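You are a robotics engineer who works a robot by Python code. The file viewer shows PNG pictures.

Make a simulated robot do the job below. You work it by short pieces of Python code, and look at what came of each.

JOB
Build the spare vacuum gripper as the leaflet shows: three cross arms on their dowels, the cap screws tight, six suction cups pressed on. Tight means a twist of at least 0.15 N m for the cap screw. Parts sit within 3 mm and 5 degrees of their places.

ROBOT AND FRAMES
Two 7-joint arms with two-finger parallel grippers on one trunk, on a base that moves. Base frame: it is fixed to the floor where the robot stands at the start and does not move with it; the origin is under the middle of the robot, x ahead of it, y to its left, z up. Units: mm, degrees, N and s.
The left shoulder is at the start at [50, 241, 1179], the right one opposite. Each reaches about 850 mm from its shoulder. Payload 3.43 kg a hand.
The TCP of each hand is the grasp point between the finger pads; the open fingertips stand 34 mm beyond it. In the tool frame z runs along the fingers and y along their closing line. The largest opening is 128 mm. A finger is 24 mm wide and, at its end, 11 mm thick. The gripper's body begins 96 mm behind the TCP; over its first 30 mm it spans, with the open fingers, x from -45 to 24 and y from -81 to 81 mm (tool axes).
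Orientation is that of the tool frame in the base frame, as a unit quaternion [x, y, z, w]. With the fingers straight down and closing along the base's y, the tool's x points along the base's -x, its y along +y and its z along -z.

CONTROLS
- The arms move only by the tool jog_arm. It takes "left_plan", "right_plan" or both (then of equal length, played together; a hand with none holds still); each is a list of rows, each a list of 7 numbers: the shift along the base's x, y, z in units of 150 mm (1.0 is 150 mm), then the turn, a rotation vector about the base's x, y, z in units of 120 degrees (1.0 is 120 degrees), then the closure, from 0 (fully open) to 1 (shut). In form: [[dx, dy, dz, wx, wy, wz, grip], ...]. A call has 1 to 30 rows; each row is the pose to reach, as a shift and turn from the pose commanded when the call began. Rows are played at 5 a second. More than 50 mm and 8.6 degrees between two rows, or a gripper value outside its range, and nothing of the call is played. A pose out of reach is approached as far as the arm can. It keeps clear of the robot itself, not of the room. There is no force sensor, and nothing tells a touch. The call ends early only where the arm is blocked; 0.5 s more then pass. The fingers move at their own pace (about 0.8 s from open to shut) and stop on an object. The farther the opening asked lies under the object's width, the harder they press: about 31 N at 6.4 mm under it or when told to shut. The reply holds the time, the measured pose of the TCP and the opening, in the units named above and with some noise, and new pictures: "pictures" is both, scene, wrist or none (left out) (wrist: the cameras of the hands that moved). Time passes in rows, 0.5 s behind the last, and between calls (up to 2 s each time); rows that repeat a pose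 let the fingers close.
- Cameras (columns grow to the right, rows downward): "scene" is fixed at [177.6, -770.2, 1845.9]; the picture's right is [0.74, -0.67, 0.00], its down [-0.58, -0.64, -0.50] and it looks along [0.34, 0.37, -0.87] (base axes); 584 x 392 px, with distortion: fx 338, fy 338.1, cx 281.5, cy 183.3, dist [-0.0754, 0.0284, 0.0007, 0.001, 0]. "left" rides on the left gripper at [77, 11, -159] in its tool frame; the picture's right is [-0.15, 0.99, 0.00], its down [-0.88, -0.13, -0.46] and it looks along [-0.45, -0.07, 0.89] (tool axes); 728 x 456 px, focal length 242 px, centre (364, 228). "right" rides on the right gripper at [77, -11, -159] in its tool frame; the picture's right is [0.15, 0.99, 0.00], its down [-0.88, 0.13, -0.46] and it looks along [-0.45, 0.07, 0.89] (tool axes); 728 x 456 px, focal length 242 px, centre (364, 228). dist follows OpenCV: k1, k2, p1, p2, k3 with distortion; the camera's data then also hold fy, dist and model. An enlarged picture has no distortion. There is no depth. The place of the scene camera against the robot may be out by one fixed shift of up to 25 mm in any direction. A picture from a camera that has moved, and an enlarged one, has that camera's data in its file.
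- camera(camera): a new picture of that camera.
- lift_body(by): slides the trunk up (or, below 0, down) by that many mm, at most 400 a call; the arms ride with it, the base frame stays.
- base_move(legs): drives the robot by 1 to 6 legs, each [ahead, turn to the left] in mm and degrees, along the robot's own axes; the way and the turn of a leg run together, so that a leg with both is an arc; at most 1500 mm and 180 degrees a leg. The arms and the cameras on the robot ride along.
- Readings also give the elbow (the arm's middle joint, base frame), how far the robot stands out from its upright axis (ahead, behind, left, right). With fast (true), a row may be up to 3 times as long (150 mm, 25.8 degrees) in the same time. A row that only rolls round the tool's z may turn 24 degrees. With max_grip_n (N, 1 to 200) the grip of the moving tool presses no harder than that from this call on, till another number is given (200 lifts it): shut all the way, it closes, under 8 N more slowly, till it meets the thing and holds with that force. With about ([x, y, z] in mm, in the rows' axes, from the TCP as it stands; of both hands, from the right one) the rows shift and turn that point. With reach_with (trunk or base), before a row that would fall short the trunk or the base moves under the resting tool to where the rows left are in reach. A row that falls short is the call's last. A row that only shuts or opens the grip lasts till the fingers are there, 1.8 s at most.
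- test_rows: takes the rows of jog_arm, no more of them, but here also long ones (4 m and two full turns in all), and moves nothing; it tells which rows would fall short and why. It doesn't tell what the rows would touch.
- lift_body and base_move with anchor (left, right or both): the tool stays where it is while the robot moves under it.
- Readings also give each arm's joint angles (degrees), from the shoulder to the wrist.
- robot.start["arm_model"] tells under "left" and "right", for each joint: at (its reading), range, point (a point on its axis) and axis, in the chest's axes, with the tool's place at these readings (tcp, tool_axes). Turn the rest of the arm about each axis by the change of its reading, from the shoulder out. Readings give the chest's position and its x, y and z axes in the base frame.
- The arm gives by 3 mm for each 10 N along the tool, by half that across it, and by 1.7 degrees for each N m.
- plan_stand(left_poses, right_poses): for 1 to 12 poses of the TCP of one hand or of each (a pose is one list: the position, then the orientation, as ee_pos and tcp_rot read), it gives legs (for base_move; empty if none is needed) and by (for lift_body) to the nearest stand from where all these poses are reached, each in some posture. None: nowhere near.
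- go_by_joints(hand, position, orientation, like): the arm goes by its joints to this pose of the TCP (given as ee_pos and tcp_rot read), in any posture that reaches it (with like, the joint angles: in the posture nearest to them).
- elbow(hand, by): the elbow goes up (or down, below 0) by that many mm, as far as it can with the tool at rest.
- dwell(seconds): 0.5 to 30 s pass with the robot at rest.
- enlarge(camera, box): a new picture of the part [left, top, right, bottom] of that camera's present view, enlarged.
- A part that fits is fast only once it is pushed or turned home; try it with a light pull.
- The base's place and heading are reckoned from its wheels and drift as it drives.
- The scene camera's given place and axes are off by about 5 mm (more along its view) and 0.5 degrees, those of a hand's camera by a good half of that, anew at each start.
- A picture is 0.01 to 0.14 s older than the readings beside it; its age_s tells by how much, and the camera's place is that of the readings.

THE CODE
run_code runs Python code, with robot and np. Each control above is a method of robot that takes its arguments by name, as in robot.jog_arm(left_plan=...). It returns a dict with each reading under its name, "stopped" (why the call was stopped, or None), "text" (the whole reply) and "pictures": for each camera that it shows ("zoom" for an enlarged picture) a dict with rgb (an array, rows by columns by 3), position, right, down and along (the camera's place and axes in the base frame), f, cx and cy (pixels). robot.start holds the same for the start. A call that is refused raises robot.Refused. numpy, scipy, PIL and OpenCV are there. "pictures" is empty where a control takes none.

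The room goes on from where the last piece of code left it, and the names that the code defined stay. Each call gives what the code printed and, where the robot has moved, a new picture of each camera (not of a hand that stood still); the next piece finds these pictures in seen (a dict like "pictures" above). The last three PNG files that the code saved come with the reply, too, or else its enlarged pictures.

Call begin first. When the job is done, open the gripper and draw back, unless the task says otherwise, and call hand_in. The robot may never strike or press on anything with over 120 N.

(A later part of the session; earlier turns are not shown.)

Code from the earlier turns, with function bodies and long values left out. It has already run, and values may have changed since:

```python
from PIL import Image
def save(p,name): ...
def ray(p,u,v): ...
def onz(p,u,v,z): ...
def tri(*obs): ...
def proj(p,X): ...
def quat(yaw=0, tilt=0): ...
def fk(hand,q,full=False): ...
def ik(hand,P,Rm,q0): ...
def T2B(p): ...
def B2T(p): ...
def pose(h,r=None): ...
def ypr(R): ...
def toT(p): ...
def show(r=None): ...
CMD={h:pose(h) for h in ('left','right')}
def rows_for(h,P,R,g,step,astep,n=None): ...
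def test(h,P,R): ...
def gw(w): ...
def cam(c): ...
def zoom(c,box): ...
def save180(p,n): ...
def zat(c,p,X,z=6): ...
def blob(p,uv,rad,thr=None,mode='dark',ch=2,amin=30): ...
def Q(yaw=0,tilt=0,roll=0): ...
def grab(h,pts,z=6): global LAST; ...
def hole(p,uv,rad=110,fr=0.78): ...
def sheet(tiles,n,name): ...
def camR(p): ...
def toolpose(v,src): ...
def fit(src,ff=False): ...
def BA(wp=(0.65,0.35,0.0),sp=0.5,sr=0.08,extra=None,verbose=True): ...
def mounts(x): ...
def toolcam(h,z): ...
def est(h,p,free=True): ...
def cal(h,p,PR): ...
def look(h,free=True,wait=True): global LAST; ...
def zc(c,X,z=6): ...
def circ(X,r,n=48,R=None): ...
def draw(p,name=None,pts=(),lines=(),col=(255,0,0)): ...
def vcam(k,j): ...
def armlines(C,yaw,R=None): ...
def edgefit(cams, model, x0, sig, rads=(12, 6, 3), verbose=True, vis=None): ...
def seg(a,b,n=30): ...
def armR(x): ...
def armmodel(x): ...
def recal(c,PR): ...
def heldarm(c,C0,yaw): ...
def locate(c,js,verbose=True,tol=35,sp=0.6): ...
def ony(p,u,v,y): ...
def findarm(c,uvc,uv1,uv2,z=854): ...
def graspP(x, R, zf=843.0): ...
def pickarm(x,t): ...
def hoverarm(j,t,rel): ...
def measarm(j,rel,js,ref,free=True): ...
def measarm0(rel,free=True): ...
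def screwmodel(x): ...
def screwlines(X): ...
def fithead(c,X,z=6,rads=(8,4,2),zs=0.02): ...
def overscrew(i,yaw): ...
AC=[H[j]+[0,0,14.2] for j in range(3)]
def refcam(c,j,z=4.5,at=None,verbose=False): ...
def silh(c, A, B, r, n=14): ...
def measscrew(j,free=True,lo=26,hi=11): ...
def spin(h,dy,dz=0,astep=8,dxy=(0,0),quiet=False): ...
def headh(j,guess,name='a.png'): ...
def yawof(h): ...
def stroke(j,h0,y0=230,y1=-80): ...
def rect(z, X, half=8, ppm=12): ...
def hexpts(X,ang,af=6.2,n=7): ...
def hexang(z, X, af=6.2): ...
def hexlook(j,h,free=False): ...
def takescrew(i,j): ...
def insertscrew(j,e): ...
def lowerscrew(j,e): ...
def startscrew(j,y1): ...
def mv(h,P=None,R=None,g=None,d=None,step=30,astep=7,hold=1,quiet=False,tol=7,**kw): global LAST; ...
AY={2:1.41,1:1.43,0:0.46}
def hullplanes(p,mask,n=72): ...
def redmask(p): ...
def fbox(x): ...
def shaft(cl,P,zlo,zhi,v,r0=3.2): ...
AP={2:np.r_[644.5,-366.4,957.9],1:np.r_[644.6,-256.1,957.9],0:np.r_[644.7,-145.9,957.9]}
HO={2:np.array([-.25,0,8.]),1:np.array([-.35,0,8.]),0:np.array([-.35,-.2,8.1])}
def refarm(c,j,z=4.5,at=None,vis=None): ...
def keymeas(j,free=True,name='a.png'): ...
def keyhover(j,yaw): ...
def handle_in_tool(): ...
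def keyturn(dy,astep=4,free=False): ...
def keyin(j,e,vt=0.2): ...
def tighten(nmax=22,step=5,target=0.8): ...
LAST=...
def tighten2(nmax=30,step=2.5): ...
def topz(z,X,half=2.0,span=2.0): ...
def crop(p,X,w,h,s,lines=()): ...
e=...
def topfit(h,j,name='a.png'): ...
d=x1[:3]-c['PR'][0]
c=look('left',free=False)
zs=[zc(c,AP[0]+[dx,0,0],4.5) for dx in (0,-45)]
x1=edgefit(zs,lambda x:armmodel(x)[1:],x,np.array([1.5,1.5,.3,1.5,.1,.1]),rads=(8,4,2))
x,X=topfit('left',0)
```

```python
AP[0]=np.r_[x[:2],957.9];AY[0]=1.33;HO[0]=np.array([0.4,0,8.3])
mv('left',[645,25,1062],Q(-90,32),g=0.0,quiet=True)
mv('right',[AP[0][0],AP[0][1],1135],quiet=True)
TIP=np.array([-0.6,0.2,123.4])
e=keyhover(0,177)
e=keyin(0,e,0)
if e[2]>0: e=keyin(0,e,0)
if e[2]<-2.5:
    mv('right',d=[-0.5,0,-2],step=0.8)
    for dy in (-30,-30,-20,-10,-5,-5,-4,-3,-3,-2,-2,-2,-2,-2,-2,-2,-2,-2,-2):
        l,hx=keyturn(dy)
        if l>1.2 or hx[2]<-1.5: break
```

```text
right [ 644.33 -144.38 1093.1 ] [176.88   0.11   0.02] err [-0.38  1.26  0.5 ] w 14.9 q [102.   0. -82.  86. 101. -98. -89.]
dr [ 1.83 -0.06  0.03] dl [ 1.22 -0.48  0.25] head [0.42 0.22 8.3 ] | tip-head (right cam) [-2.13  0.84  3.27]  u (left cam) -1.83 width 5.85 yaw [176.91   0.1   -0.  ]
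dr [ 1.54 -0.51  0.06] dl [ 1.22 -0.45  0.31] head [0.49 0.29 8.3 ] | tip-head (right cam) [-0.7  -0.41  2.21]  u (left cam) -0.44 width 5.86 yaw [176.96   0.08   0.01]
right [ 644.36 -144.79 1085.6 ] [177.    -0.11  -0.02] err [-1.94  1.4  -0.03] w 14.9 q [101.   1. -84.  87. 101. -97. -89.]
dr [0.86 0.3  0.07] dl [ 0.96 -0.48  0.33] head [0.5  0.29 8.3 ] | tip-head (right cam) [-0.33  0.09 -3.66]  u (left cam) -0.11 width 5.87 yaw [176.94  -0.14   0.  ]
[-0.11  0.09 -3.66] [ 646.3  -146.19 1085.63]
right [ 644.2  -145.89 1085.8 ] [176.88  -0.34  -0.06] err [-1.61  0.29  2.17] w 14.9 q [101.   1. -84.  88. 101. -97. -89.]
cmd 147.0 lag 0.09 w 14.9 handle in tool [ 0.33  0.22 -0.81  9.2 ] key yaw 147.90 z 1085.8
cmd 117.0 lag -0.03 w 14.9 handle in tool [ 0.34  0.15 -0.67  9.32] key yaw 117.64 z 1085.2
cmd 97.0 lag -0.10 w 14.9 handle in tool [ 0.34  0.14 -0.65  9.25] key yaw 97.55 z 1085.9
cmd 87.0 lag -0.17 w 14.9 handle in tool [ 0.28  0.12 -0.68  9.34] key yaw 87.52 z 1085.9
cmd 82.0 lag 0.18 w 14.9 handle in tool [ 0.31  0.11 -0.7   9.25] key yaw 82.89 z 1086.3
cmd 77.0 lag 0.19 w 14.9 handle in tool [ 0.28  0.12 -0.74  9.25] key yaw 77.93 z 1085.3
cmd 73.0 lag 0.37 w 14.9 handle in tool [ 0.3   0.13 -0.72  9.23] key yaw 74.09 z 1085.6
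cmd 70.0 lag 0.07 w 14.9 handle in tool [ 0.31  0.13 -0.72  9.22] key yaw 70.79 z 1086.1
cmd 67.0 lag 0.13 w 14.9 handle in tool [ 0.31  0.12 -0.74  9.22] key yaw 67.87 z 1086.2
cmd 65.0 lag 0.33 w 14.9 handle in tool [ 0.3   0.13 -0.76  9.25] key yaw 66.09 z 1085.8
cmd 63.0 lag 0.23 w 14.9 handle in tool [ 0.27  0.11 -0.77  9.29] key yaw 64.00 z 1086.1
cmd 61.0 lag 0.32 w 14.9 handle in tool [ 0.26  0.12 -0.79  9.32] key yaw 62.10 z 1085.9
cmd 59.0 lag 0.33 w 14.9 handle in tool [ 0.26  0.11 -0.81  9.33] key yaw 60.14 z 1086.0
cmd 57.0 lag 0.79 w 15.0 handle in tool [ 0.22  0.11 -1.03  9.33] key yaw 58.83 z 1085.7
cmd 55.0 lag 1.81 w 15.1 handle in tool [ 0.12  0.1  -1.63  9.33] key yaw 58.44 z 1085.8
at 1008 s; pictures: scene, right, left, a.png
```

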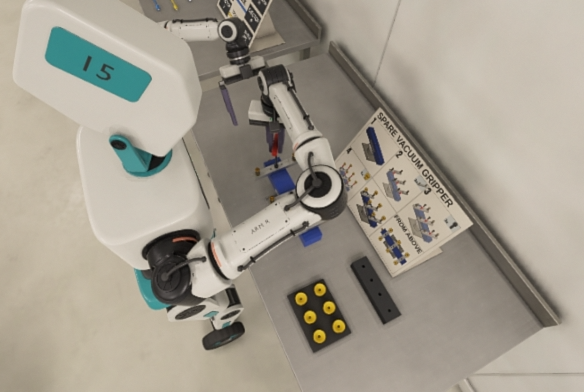

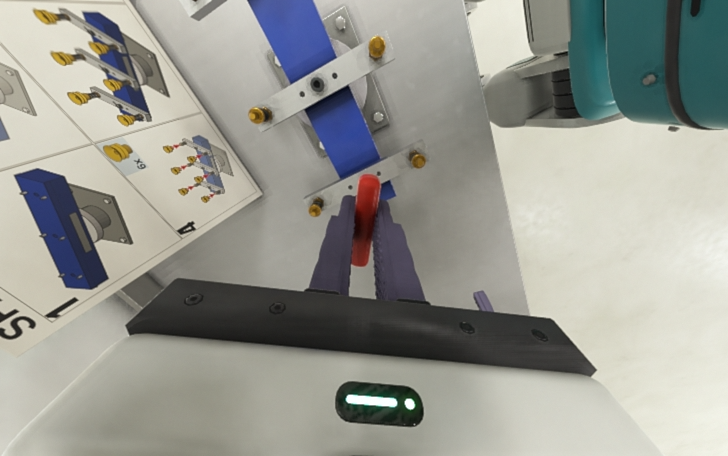

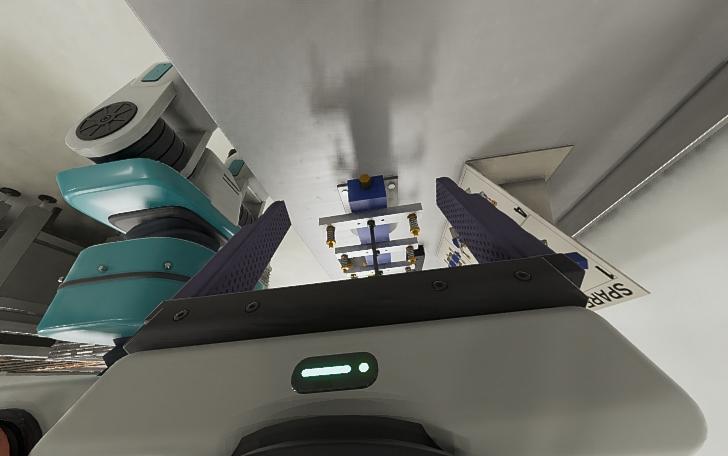

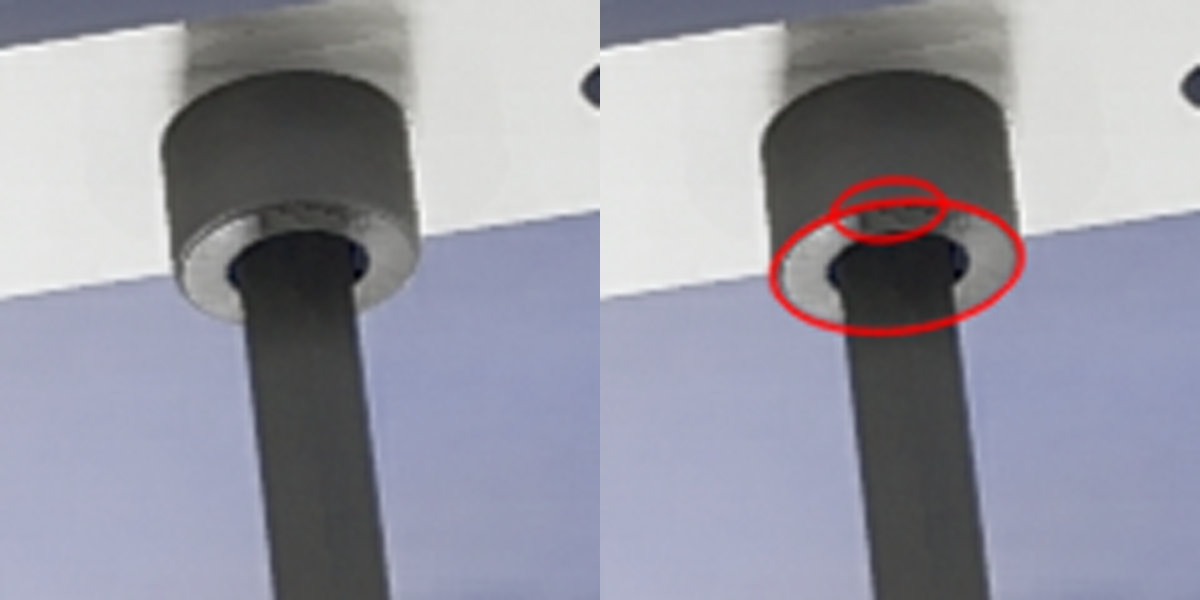

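```python
keyturn(6.0)
mv('right',d=[0,0,14],step=1.5,quiet=True)
mv('right',d=[0,0,30],step=10,quiet=True)
mv('right',[AP[2][0],AP[2][1],1128],quiet=True)
mv('left',[645,-195,1062],Q(-90,32),quiet=True)
e=keyhover(2,209)
e=keyin(2,e,0)
if e[2]>0: e=keyin(2,e,0)
if e[2]<-2.5:
    mv('right',d=[-0.3,0,-2],step=0.8)
    keyturn(-10)
    for k in range(40):
        l,hx=keyturn(-3.0)
        if l>1.9 or hx[2]<-2.2: break
```

```text
cmd 61.0 lag -0.27 w 15.0 handle in tool [ 0.09  0.14 -0.95  9.28] key yaw 61.68 z 1085.8
right [ 643.04 -366.49 1091.5 ] [-151.13    0.11   -0.01] err [-1.64 -0.56 -0.8 ] w 15.0 q [ 101.   41.  -82.  114.  104. -100. -134.]
dr [ 0.83  1.18 -0.02] dl [ 0.22  1.74 -0.1 ] head [0.07 0.12 8.  ] | tip-head (right cam) [-1.73 -1.56  2.83]  u (left cam) -2.04 width 6.46 yaw [-151.09    0.11   -0.08]
dr [ 0.45  0.71 -0.02] dl [ 0.21  1.78 -0.08] head [0.15 0.11 8.  ] | tip-head (right cam) [ 0.06 -0.04  2.67]  u (left cam) -0.3 width 6.51 yaw [-151.08    0.12   -0.06]
right [ 645.61 -365.02 1085.1 ] [-151.13    0.14    0.22] err [-0.79 -0.34 -0.2 ] w 15.0 q [ 100.   40.  -82.  114.  103. -100. -133.]
dr [ 0.68  0.63 -0.05] dl [ 0.19  1.82 -0.06] head [0.05 0.24 8.  ] | tip-head (right cam) [ 0.44  0.33 -3.71]  u (left cam) 0.16 width 6.52 yaw [-151.11    0.1     0.23]
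[ 0.16  0.33 -3.71] [ 646.4  -364.67 1085.3 ]
right [ 645.26 -363.65 1085.3 ] [-151.02    0.12    0.1 ] err [-0.84  1.02  2.  ] w 15.0 q [ 100.   40.  -82.  114.  103. -100. -134.]
cmd 199.0 lag 0.92 w 15.1 handle in tool [ 0.03  0.27 -0.84  9.3 ] key yaw 200.76 z 1085.6
cmd 196.0 lag 0.94 w 15.1 handle in tool [-0.01  0.29 -0.87  9.36] key yaw 197.81 z 1085.4
cmd 193.0 lag 1.32 w 15.1 handle in tool [-0.    0.28 -0.9   9.36] key yaw 195.23 z 1085.7
cmd 190.0 lag 1.14 w 15.1 handle in tool [ 0.02  0.27 -0.93  9.32] key yaw 192.06 z 1085.9
cmd 187.0 lag 1.00 w 15.1 handle in tool [ 0.04  0.26 -0.96  9.29] key yaw 188.96 z 1085.6
cmd 184.0 lag 0.88 w 15.1 handle in tool [ 0.06  0.25 -1.    9.27] key yaw 185.88 z 1085.4
cmd 181.0 lag 1.07 w 15.1 handle in tool [ 0.11  0.22 -1.04  9.15] key yaw 183.11 z 1085.7
cmd 178.0 lag 1.17 w 15.1 handle in tool [ 0.12  0.23 -1.11  9.09] key yaw 180.28 z 1085.7
cmd 175.0 lag 1.26 w 15.1 handle in tool [ 0.12  0.21 -1.17  9.06] key yaw 177.43 z 1085.8
cmd 172.0 lag 1.01 w 15.1 handle in tool [ 0.12  0.2  -1.23  9.05] key yaw 174.24 z 1085.5
cmd 169.0 lag 1.30 w 15.1 handle in tool [ 0.15  0.21 -1.29  9.03] key yaw 171.59 z 1085.7
cmd 166.0 lag 1.36 w 15.1 handle in tool [ 0.18  0.2  -1.3   8.92] key yaw 168.66 z 1086.3
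cmd 163.0 lag 1.07 w 15.0 handle in tool [ 0.19  0.22 -1.37  8.91] key yaw 165.44 z 1085.1
cmd 160.0 lag 1.47 w 15.0 handle in tool [ 0.15  0.22 -1.42  9.  ] key yaw 162.89 z 1085.2
cmd 157.0 lag 1.12 w 15.0 handle in tool [ 0.16  0.21 -1.43  9.01] key yaw 159.55 z 1085.9
cmd 154.0 lag 1.61 w 15.0 handle in tool [ 0.18  0.21 -1.5   9.03] key yaw 157.11 z 1085.9
cmd 151.0 lag 1.32 w 15.0 handle in tool [ 0.2   0.2  -1.56  8.98] key yaw 153.88 z 1084.9
cmd 148.0 lag 1.51 w 15.0 handle in tool [ 0.21  0.22 -1.62  8.92] key yaw 151.13 z 1085.8
cmd 145.0 lag 1.16 w 15.0 handle in tool [ 0.19  0.24 -1.7   8.98] key yaw 147.87 z 1085.5
cmd 142.0 lag 1.51 w 15.1 handle in tool [ 0.21  0.23 -1.71  8.91] key yaw 145.21 z 1085.3
cmd 139.0 lag 1.33 w 15.1 handle in tool [ 0.22  0.2  -1.76  8.89] key yaw 142.09 z 1085.7
cmd 136.0 lag 1.37 w 15.1 handle in tool [ 0.2   0.18 -1.88  8.94] key yaw 139.26 z 1085.1
cmd 133.0 lag 1.37 w 15.4 handle in tool [ 0.21  0.19 -1.94  8.9 ] key yaw 136.31 z 1085.2
cmd 130.0 lag 1.81 w 15.4 handle in tool [ 0.21  0.19 -1.95  8.92] key yaw 133.76 z 1085.4
cmd 127.0 lag 1.56 w 15.4 handle in tool [ 0.22  0.18 -2.07  8.91] key yaw 130.62 z 1085.4
cmd 124.0 lag 1.76 w 15.5 handle in tool [ 0.25  0.17 -2.29  8.87] key yaw 128.05 z 1085.1
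at 1054 s; pictures: scene, right, left, a.png
```

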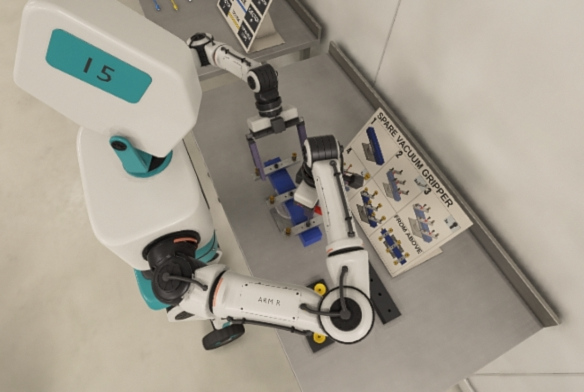

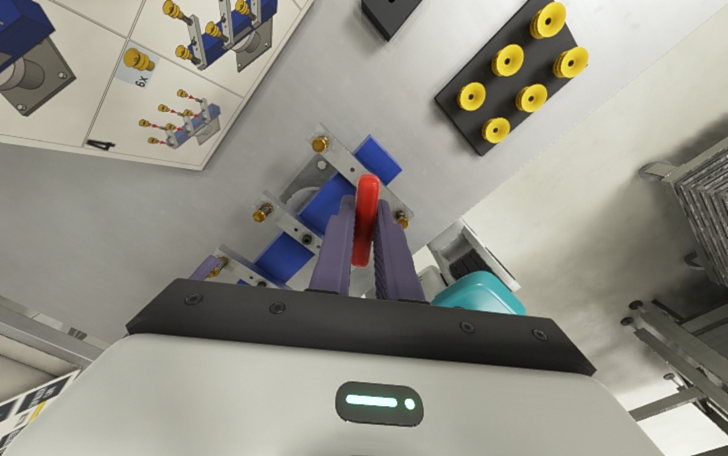

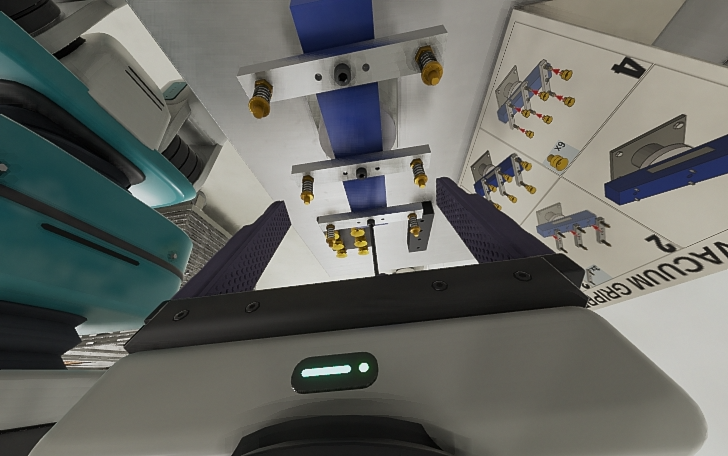

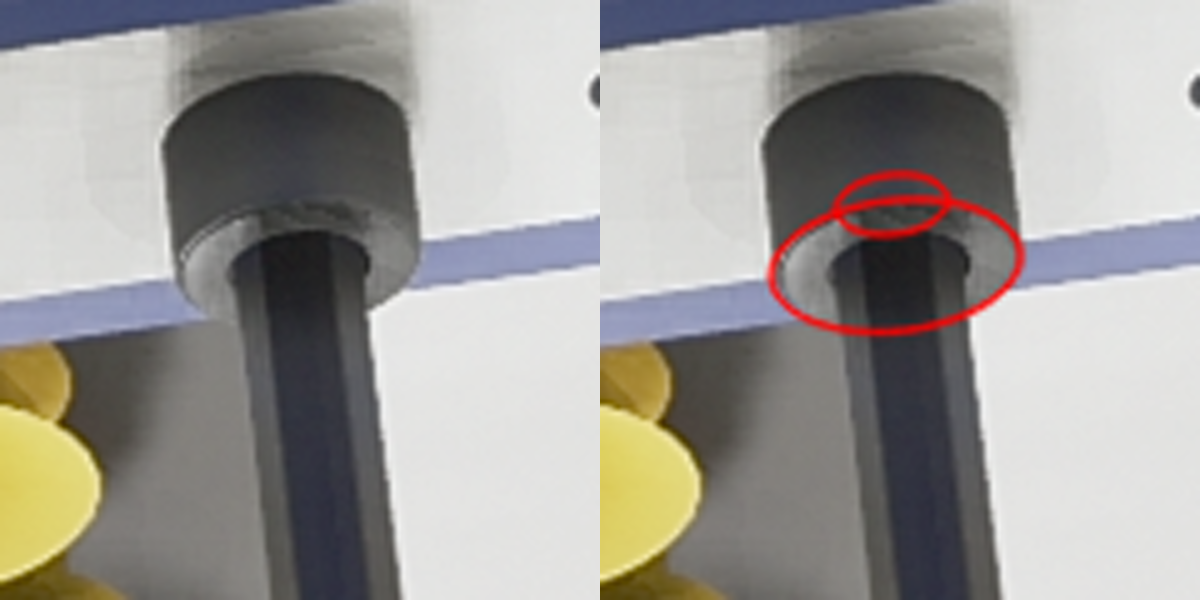

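```python
keyturn(7.0)
mv('right',d=[0,0,14],step=1.5,quiet=True)
mv('right',d=[0,0,40],step=10,quiet=True)
mv('right',[700,-520,1150],Q(0),quiet=True)
def keyhomehover():
    R=Q(0.3);KH=np.array([754.6,-665.5,875.8])
    mv('right',KH+[0,0,120]-R.apply(TIP),R,quiet=True)
    mv('left',[740,-300,1075],Q(-90,35))
    mv('right',KH+[0,0,6]-R.apply(TIP),R,step=15)
def keyhomemeas():
    cr=look('right');cl=look('left',wait=False);T=cr['PR'][0]+cr['PR'][1].apply(TIP)
    hs=[np.array([754.17+.14*i,-525.6-45*i,875.8]) for i in range(3)];z=zc(cr,hs[1],4)
    x=edgefit([z],lambda x:[circ(h_+np.r_[x[:2],0],x[2],30) for h_ in hs],np.array([0,0,4.3]),np.array([3,3,.3]),rads=(8,4,2),verbose=False)
    KH=np.array([754.6,-665.5,875.8])+np.r_[x[:2],0]
    zl=zc(cl,KH+[0,0,5],6);xs,zl,L=shaft(cl,T,max(T[2],876)+3,max(T[2],876)+22,T[1])
    hl=edgefit([zl],lambda y:[circ([y[0],y[1],875.8],4.3,30)],KH[:2],np.array([2,2.]),rads=(6,3,2),verbose=False)
    print('block shift',x,'tip-hole',T-KH,'u by left',xs[0]-hl[0])
    Image.fromarray(crop(zl,KH+[0,0,4],150,150,4,[circ(np.r_[hl,875.8],4.3),circ([xs[0],T[1],T[2]],3)])).save('a.png');return T-KH
keyhomehover();e=keyhomemeas()
```

```text
cmd 131.0 lag -0.04 w 14.9 handle in tool [ 0.41  0.24 -0.8   9.03] key yaw 131.77 z 1085.3
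left [ 739.88 -301.18 1073.8 ] [-90.1   34.68  -0.08] err [-0.12 -1.18 -1.2 ] w 127.7 q [ 83.  16. -71.  86.  95. -74. -23.]
right [ 751.99 -663.94 1005.2 ] [ 0.59  0.15 -0.21] err [-2.01  1.76  0.  ] w 14.9 q [ 103.   64. -104.   81.   96.  -88.   16.]
block shift [-0.09 -0.22  4.54] tip-hole [-0.57  0.77  6.12] u by left -1.28353988029005
at 1069 s; pictures: scene, right, left, a.png
```

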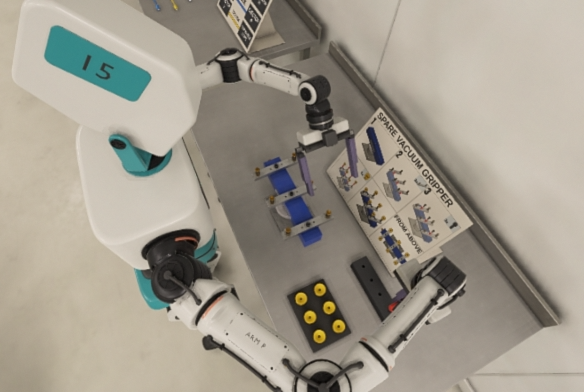

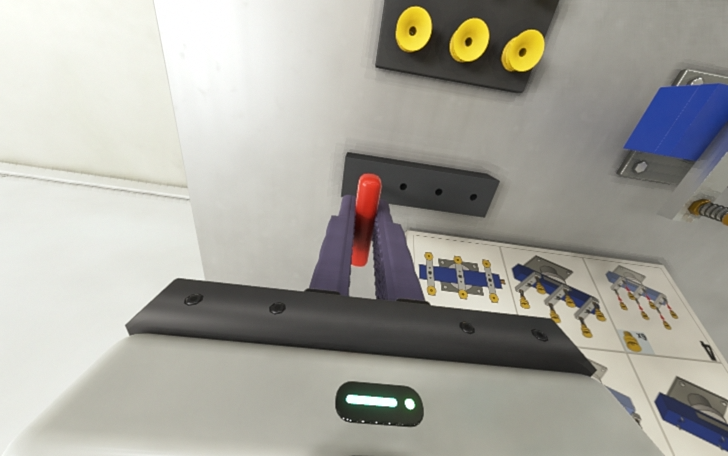

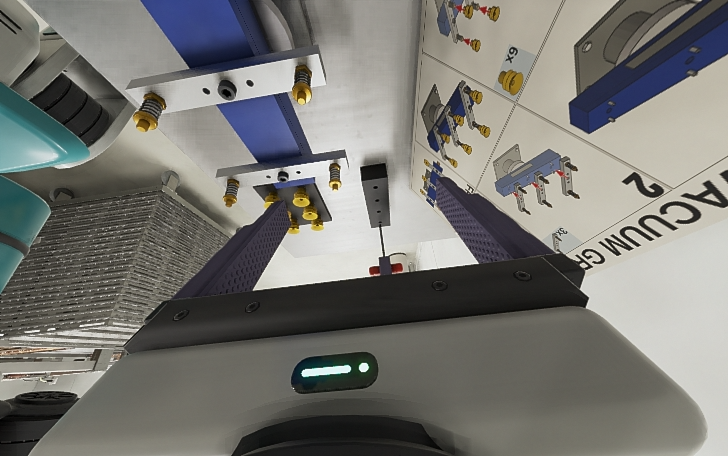

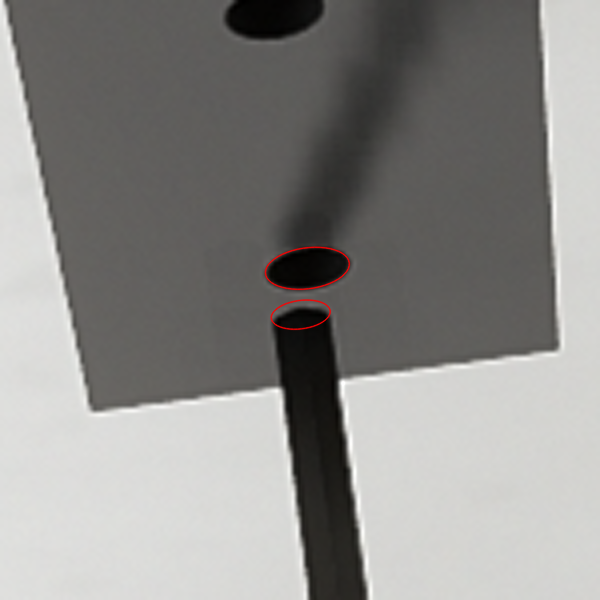

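```python
mv('right',d=[1.1,-0.3,-3],step=2);e=keyhomemeas()
mv('right',d=[0,0,-8],step=1);e=keyhomemeas()
if e[2]<-3:
    mv('right',[CMD['right'][0][0],CMD['right'][0][1],967.5],step=4)
```

```text
right [ 754.36 -665.06 1002.7 ] [ 0.59  0.02 -0.11] err [-0.74  0.94  0.5 ] w 14.9 q [ 102.   64. -104.   80.   96.  -88.   15.]
block shift [-0.42  0.34  4.55] tip-hole [ 1.2  -0.11  3.56] u by left 0.5576483192774049
right [ 753.35 -665.5   995.3 ] [ 0.59  0.02 -0.11] err [-1.75  0.51  1.1 ] w 14.9 q [ 101.   64. -104.   80.   96.  -87.   15.]
block shift [-0.95 -0.11  4.53] tip-hole [ 1.52 -0.15 -4.26] u by left 0.5673592373192378
right [ 753.06 -665.59  968.8 ] [ 0.59  0.13 -0.1 ] err [-2.04  0.41  1.3 ] w 14.9 q [ 101.   64. -109.   81.   96.  -82.   15.]
at 1074 s; pictures: scene, right, a.png
```

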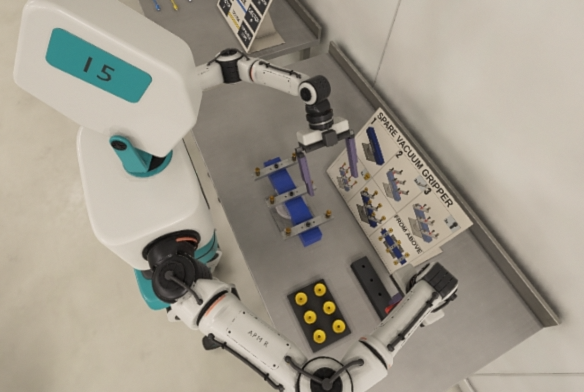

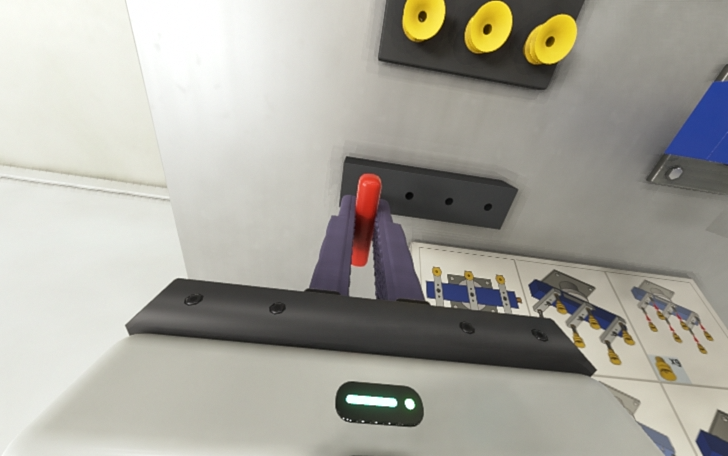

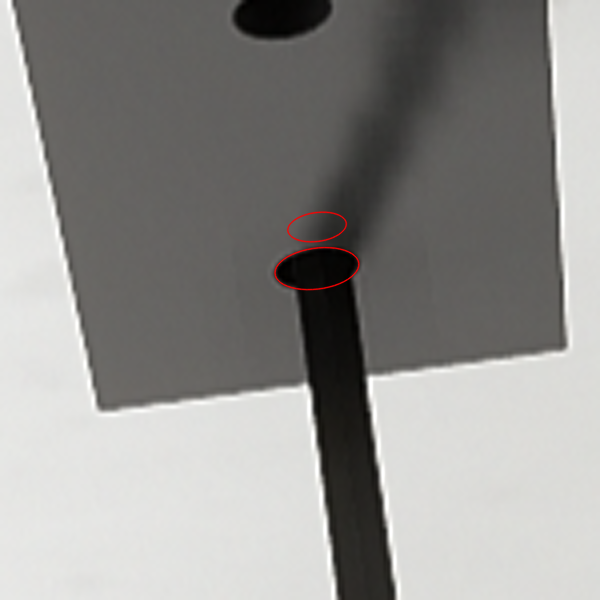

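```python
mv('right',g=gw(45),hold=3)
mv('right',d=[0,0,90],step=20)
mv('left',[645,85,1062],Q(-90,45),quiet=True)
def headh(j,guess,name='a.png'):
    cl=look('left');cl,dl,_=refarm(cl,j,5.5);C=AP[j]+[HO[j][0],HO[j][1],0];zl=zc(cl,C+[0,0,8],6)
    def m(x):
        X=C+[x[0],0,x[1]];return [circ(X,6.4,48)]+silh(zl,X-[0,0,1.5],X-[0,0,7],6.5,8)
    x=edgefit([zl],m,np.array([0,guess]),np.array([1,3.]),rads=(4,3,2),verbose=False);X=C+[x[0],0,x[1]]
    Image.fromarray(np.hstack([crop(zl,C+[0,0,7],160,120,4),crop(zl,C+[0,0,7],160,120,4,screwlines(X))])).save(name)
    print('head top above arm',x[1].round(2),'u',x[0].round(2),'dl',dl);return x[1]
SXY=np.array([645.0,-145.5])
def fstroke(j,h0,y0,y1,release=True):
    dz=1.25*(y1-y0)/360;zg=957.9+34+max(h0-7,2.6-min(dz,0))
    mv('right',[SXY[0],SXY[1],1003],quiet=True)
    spin('right',y0-yawof('right'),astep=20,quiet=True)
    mv('right',[SXY[0],SXY[1],zg],step=4,quiet=True)
    mv('right',g=1.0,hold=2);assert 10.5<LAST['right_gripper_width']<13.5
    spin('right',y1-y0,dz,astep=12)
    if not release: return
    mv('right',g=gw(34),hold=3,quiet=True)
    mv('right',[SXY[0],SXY[1],1003],step=4,quiet=True)
    spin('right',90-yawof('right'),astep=20,quiet=True)
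    return headh(j,max(8,h0+dz))
mv('right',[SXY[0],SXY[1],1065],Q(0),g=gw(34),quiet=True)
spin('right',90,astep=15,quiet=True)
mv('right',[SXY[0],SXY[1],1003],step=15)
h=headh(0,8.0)
h=fstroke(0,h,-68,236)
```

```text
right [ 753.13 -665.46  968.9 ] [ 0.59  0.13 -0.1 ] err [-1.98  0.54  1.4 ] w 44.8 q [ 101.   64. -109.   81.   96.  -82.   15.]
right [ 753.26 -663.31 1057.5 ] [0.37 0.11 0.02] err [-1.84  2.69 -0.  ] w 44.8 q [ 110.   63. -105.   79.   98.  -94.   15.]
right [ 643.54 -144.22 1003.2 ] [89.81 -0.16 -0.03] err [-1.46  1.28  0.2 ] w 33.8 q [ 99.   1. -95.  90.  99. -85.  -1.]
head top above arm 7.72 u 0.11 dl [ 1.39  0.11 -0.01]
right [ 643.73 -143.84  996.1 ] [-68.15  -0.01  -0.16] err [-1.27  1.66  1.6 ] w 11.8 q [ 105.   -1. -104.   90.  106.  -76.  155.]
right [ 642.65 -145.67  995.8 ] [33.49 -0.16 -0.33] err [-2.35 -0.17  0.95] w 11.8 q [101.   0. -99.  90. 101. -82.  55.]
right [ 645.58 -146.91  996.2 ] [134.7   -0.35  -0.08] err [ 0.58 -1.41  1.  ] w 11.7 q [ 97.   1. -95.  90.  96. -86. -46.]
right [ 646.16 -145.46  996.2 ] [-124.1     0.07    0.22] err [1.16 0.04 0.64] w 11.7 q [  94.    1.  -91.   90.   94.  -89. -147.]
head top above arm 8.7 u 0.12 dl [1.15 0.09 0.4 ]
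at 1105 s; pictures: scene, right, left, a.png
```

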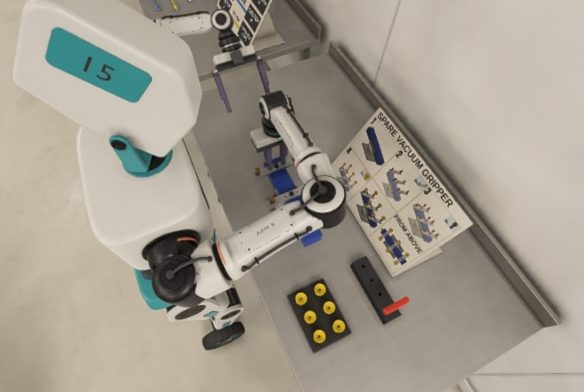

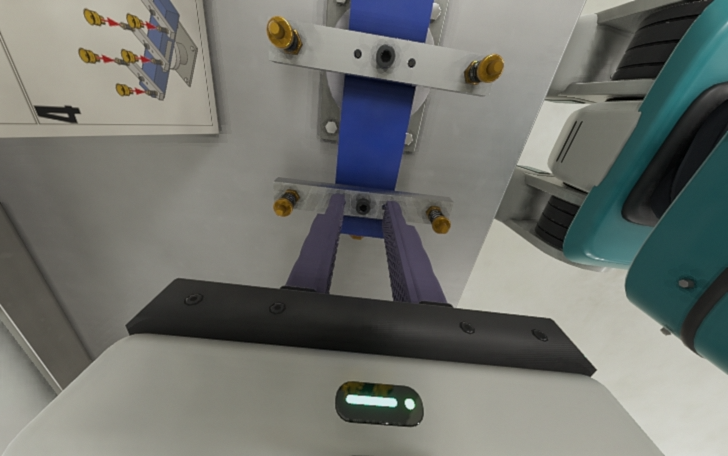

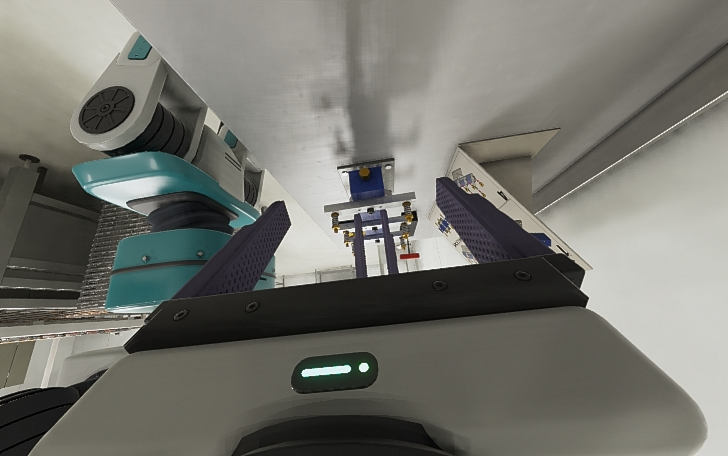

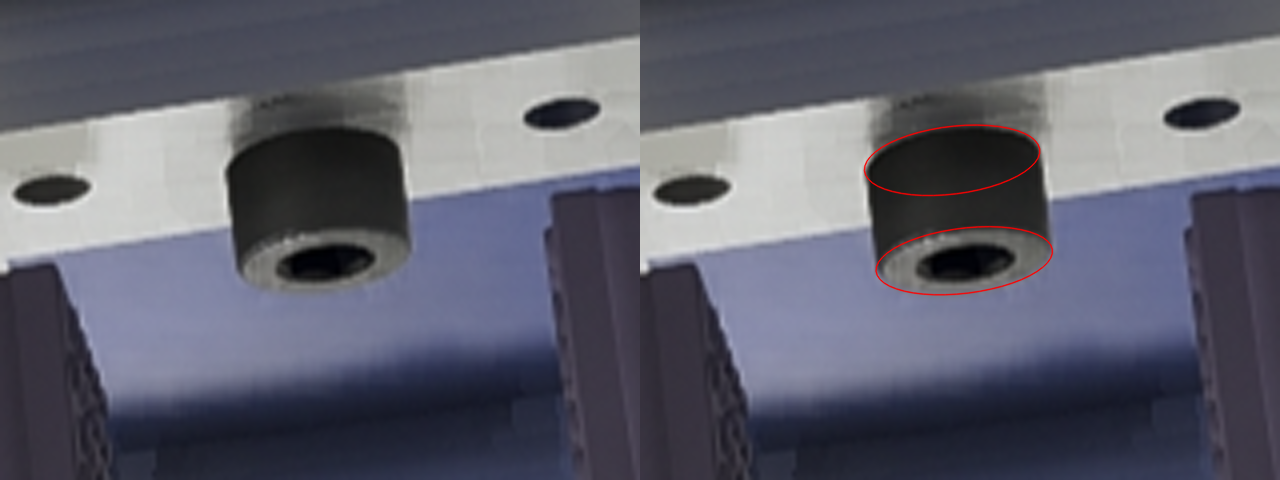

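```python
for k in range(3): h=fstroke(0,h,-68,236)
```

```text
right [ 644.58 -144.5   995.  ] [-67.75   0.07  -0.41] err [-0.42  1.    0.5 ] w 11.6 q [ 107.   -1. -106.   90.  108.  -75.  154.]
right [ 643.34 -146.18  995.3 ] [33.37  0.08 -0.24] err [-1.66 -0.68  0.45] w 11.6 q [100.   0. -99.  90. 100. -81.  55.]
right [ 644.79 -146.75  995.1 ] [134.44  -0.16   0.04] err [-0.21 -1.25 -0.1 ] w 11.6 q [ 97.   1. -95.  90.  97. -85. -46.]
right [ 644.68 -144.16  995.8 ] [-123.99   -0.18    0.18] err [-0.32  1.34  0.24] w 11.6 q [  94.    1.  -92.   90.   93.  -88. -147.]
head top above arm 9.77 u 0.11 dl [1.39 0.04 0.43]
right [ 643.67 -143.96  993.6 ] [-67.99   0.32  -0.17] err [-1.33  1.54 -1.07] w 11.6 q [ 104.   -1. -103.   90.  104.  -77.  155.]
right [ 644.01 -145.96  995.5 ] [33.6  -0.27 -0.31] err [-0.99 -0.46  0.48] w 11.6 q [ 98.   0. -98.  90.  98. -83.  55.]
right [ 644.73 -145.93  996.  ] [135.01  -0.23  -0.28] err [-0.27 -0.43  0.63] w 11.6 q [ 95.   1. -94.  91.  95. -86. -46.]
right [ 646.   -145.62  996.  ] [-123.99   -0.07    0.15] err [ 1.   -0.12  0.27] w 11.6 q [  93.    1.  -92.   90.   93.  -88. -147.]
head top above arm 10.8 u 0.11 dl [1.32 0.04 0.47]
right [ 643.34 -145.54  996.7 ] [-67.99  -0.08  -0.08] err [-1.66 -0.04  1.  ] w 11.3 q [ 106.   -1. -104.   90.  106.  -76.  155.]
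right [ 642.99 -145.76  997.1 ] [33.49 -0.48 -0.17] err [-2.01 -0.26  1.05] w 11.3 q [100.   0. -99.  90. 101. -82.  54.]
right [ 645.46 -145.9   996.7 ] [134.95  -0.14  -0.22] err [ 0.46 -0.4   0.3 ] w 11.3 q [ 96.   1. -95.  90.  96. -85. -46.]
right [ 645.11 -145.49  998.7 ] [-123.88    0.07    0.22] err [0.11 0.01 1.95] w 11.3 q [  94.    1.  -92.   90.   94.  -88. -147.]
head top above arm 11.85 u 0.09 dl [1.34 0.05 0.49]
at 1155 s; pictures: scene, a.png
```

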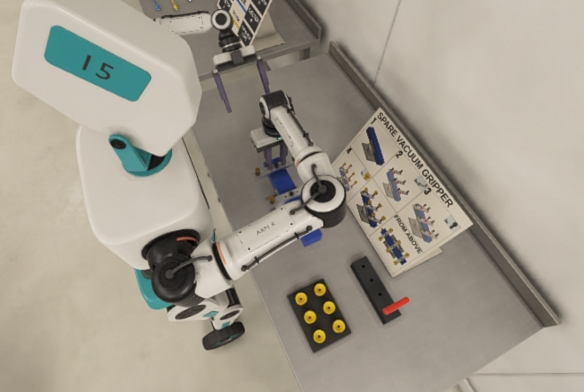

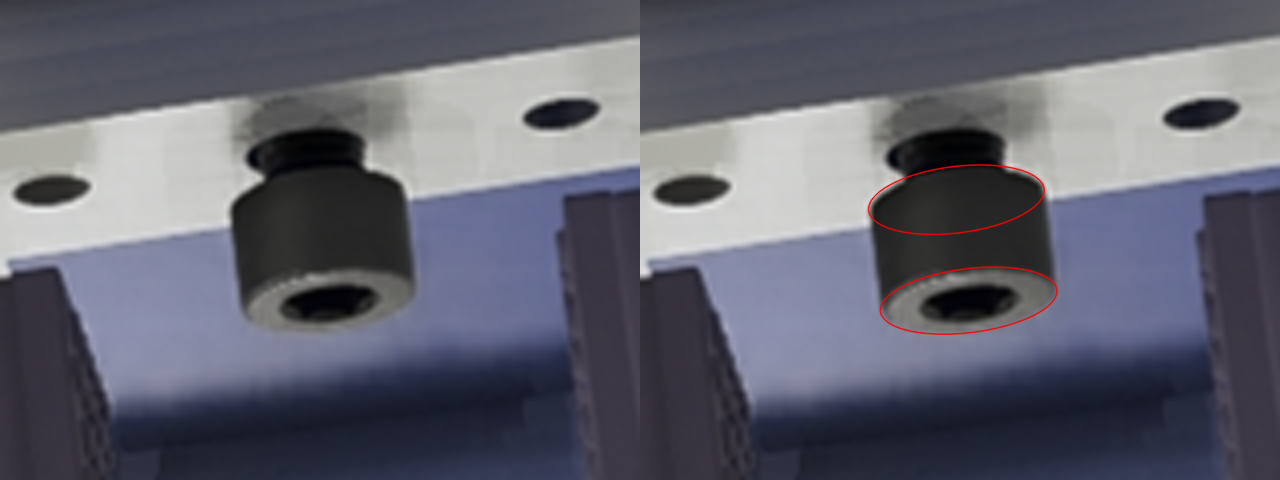

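```python
mv('right',[SXY[0],SXY[1],1003],quiet=True)
spin('right',-68-yawof('right'),astep=20,quiet=True)
mv('right',[SXY[0],SXY[1],997.0],step=4,quiet=True)
mv('right',g=1.0,hold=2)
def tcpz():
    cr=look('right',free=False);return cr['PR'][0]
print(tcpz())
spin('right',120,0.42,astep=12,quiet=True)
mv('right',d=[0,0,3.0],step=1,quiet=True)
for k in range(9):
    P=tcpz();print(round(yawof('right')),P,'cmd z',CMD['right'][0][2].round(2))
    if k>0 and P[2]>CMD['right'][0][2]-0.9: break
    spin('right',20,0.07,astep=10,quiet=True)
cl=look('left');cl,dl,_=refarm(cl,0,5.5);zl=zc(cl,AP[0]+[0,0,8],6);Image.fromarray(crop(zl,AP[0]+[0,0,7],200,150,4)).save('a.png')
```

```text
right [ 642.34 -144.08  998.  ] [-67.99   0.16  -0.01] err [-2.66  1.42  1.  ] w 11.9 q [ 107.   -1. -106.   90.  108.  -75.  154.]
[ 643.18 -144.28  997.88]
52 [ 643.86 -146.42  998.89] cmd z 1000.42
72 [ 643.97 -147.05  998.36] cmd z 1000.49
92 [ 644.91 -145.92  999.21] cmd z 1000.56
112 [ 645.33 -146.27  998.69] cmd z 1000.63
132 [ 646.38 -146.98  999.52] cmd z 1000.7
152 [ 646.24 -146.09  999.79] cmd z 1000.77
172 [ 644.44 -144.8  1001.33] cmd z 1000.84
at 1173 s; pictures: scene, right, a.png
```

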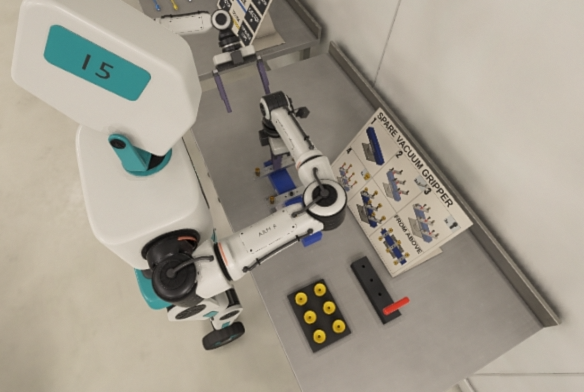

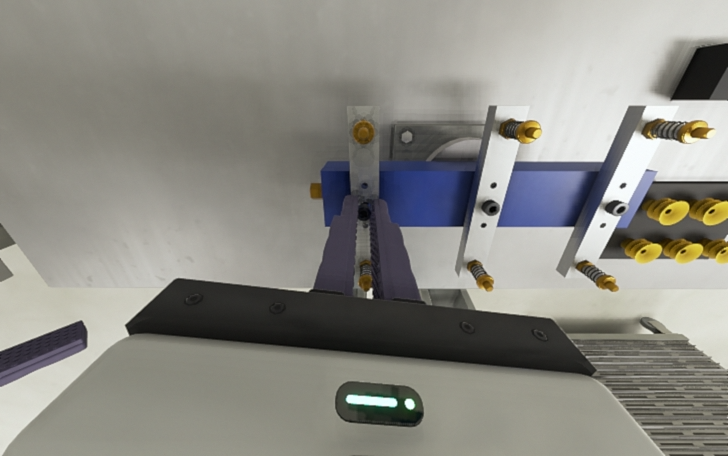

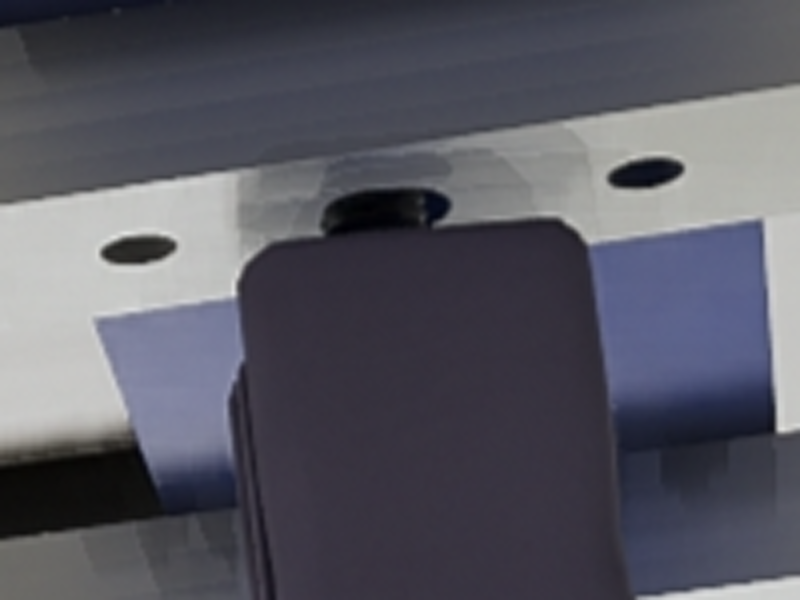

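```python
AC[0]=AP[0]+[0.4,0,0]
def refcam(c,j,z=4.5,at=None,verbose=False):
    c2,d,_=refarm(c,j,z,at);return c2,d
spin('right',8,0,quiet=True)
mv('right',d=[0,0,4],step=1);print(tcpz())
mv('right',d=[0,0,12],step=2)
e=measscrew(0);print(e)
```

```text
right [ 644.39 -144.57 1005.2 ] [-179.99    0.13   -0.1 ] err [-0.61  0.93  0.36] w 11.9 q [ 96.   1. -93.  90.  96. -87. -91.]
[ 644.33 -143.91 1004.97]
right [ 643.  -144.5 1018. ] [-179.99    0.04   -0.23] err [-2.    1.    1.16] w 11.9 q [ 97.   1. -92.  90.  97. -88. -91.]
dr [ 0.98 -0.15 -0.07] dl [1.34 0.06 0.3 ] | head-hole [-0.24  0.9  32.72] shank u (left cam) -0.56 head in tool [ 0.73  0.39 27.  ]
[-0.47  0.9  32.72]
at 1178 s; pictures: scene, right, a.png
```

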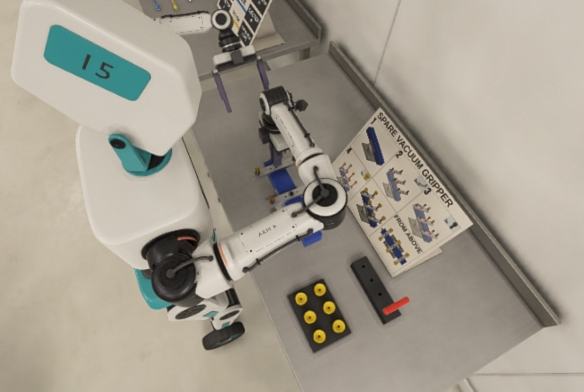

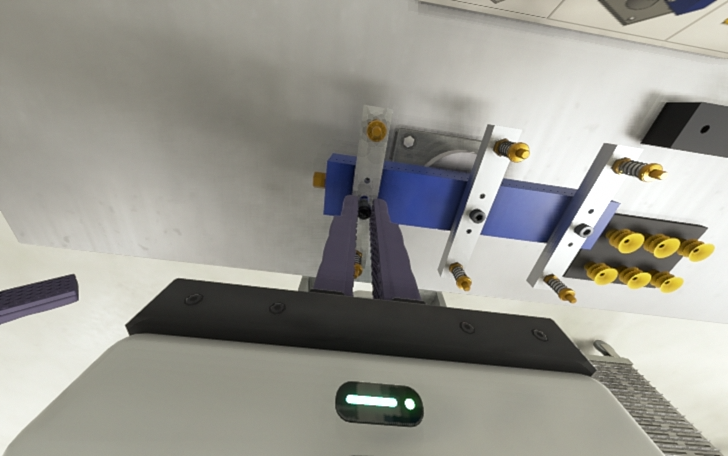

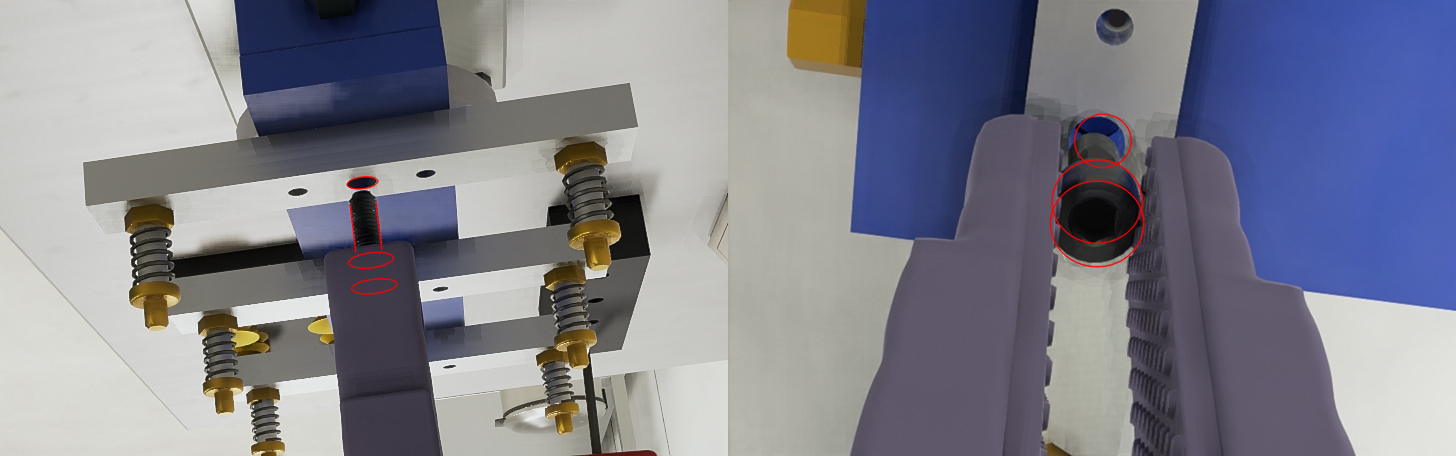

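```python
mv('right',d=[0.4,-0.8,-2.3],step=2)
e=measscrew(0);print(e)
if np.abs(e[:2]).max()>0.7:
    mv('right',d=[-e[0]*.7,-e[1]*.7,0],step=2);e=measscrew(0);print(e)
assert np.abs(e[:2]).max()<0.9
e=lowerscrew(0,e)
mv('right',d=[0,0,-2.5],step=1)
e=measscrew(0,free=False);print(e,CMD['right'][0])
```

```text
right [ 644.33 -144.38 1015.6 ] [-179.99    0.15   -0.21] err [-1.07  1.92  1.06] w 11.9 q [ 96.   1. -92.  90.  97. -88. -91.]
dr [ 1.42  0.33 -0.02] dl [1.34 0.08 0.31] | head-hole [ 0.09  0.65 30.28] shank u (left cam) -0.58 head in tool [ 0.96 -0.01 27.  ]
[-0.38  0.65 30.28]
right [ 644.92 -145.87 1006.8 ] [-179.99    0.04   -0.23] err [-0.63  0.7   0.26] w 11.9 q [ 97.   1. -93.  90.  97. -87. -92.]
dr [ 1.77  0.16 -0.03] dl [1.38 0.14 0.33] | head-hole [-0.1  -0.62 22.35] shank u (left cam) -0.46 head in tool [ 0.66  0.54 27.  ]
[-0.35 -0.62 22.35] [ 645.55 -146.56 1006.54]
right [ 643.95 -144.82  999.5 ] [-179.99   -0.08   -0.24] err [-1.6   1.74  3.71] w 11.9 q [ 96.   1. -94.  90.  96. -86. -91.]
dr [0.62 0.76 0.04] dl [1.39 0.07 0.31] | head-hole [-0.03 -0.51 14.36] shank u (left cam) nan head in tool [ 0.44  0.48 27.  ]
[-0.03 -0.51 14.36] [ 645.55 -146.56  995.79]
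right [ 643.95 -144.82  999.5 ] [-179.99   -0.08   -0.24] err [-1.6   1.74  6.21] w 11.9 q [ 96.   1. -94.  90.  96. -86. -91.]
dr [0.6  0.81 0.01] dl [1.61 0.54 0.37] | head-hole [ 0.13 -0.53 14.39] shank u (left cam) nan head in tool [ 0.52  0.51 27.  ]
[ 0.13 -0.53 14.39] [ 645.55 -146.56  993.29]
at 1185 s; pictures: scene, right, a.png
```

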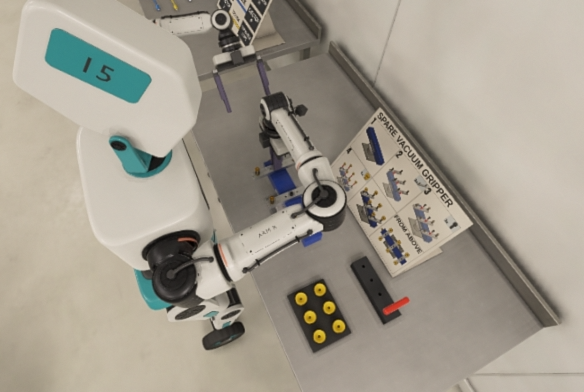

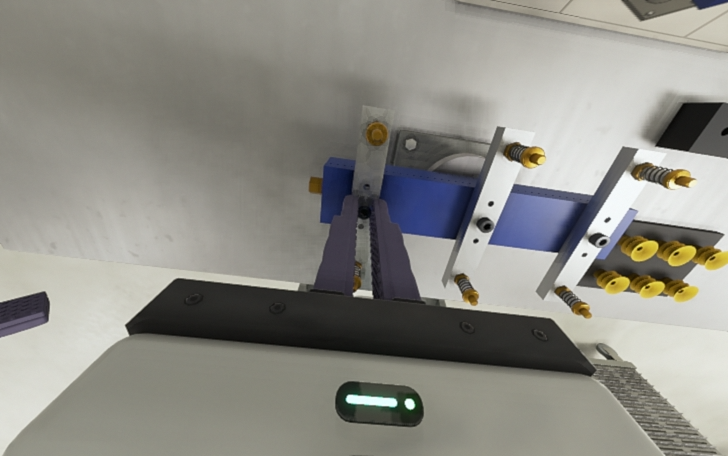

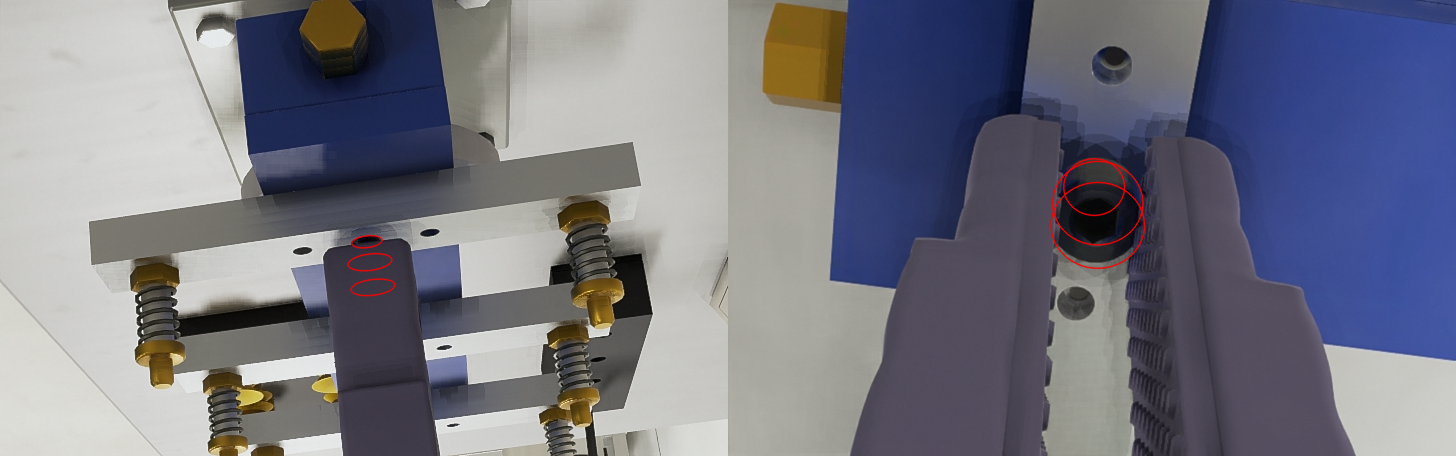

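```python
mv('right',d=[-0.4,0.5,3.2],step=1)
for k in range(6):
    spin('right',-42,-0.146,astep=10,quiet=True);print(round(yawof('right')),tcpz())
z0=pose('right')[0][2];zc0=CMD['right'][0][2]
mv('right',d=[0,0,z0+3-zc0],step=1);print('rise under pull',pose('right')[0][2]-z0)
mv('right',d=[0,0,-3.3],step=2,quiet=True)
mv('right',g=gw(34),hold=3,quiet=True)
mv('right',[SXY[0],SXY[1],1003],step=4,quiet=True)
spin('right',90-yawof('right'),astep=20,quiet=True)
h=headh(0,11.9)
```

```text
right [ 643.95 -144.82  999.5 ] [-179.99    0.04   -0.23] err [-1.2   1.24  3.01] w 11.9 q [ 96.   1. -94.  90.  96. -86. -91.]
138 [ 644.81 -144.98  999.45]
96 [ 644.77 -144.7   999.16]
54 [ 644.91 -145.05  999.16]
12 [ 644.56 -145.47  999.58]
-30 [ 644.92 -145.34  998.85]
-72 [ 644.53 -144.91  998.51]
right [ 644.36 -144.79  999.  ] [-72.04   0.16   0.  ] err [-0.79  1.27 -3.  ] w 11.9 q [ 109.   -1. -106.   90.  109.  -74.  158.]
rise under pull 0.0
head top above arm 11.96 u 0.11 dl [1.36 0.55 0.61]
at 1204 s; pictures: scene, right, a.png
```

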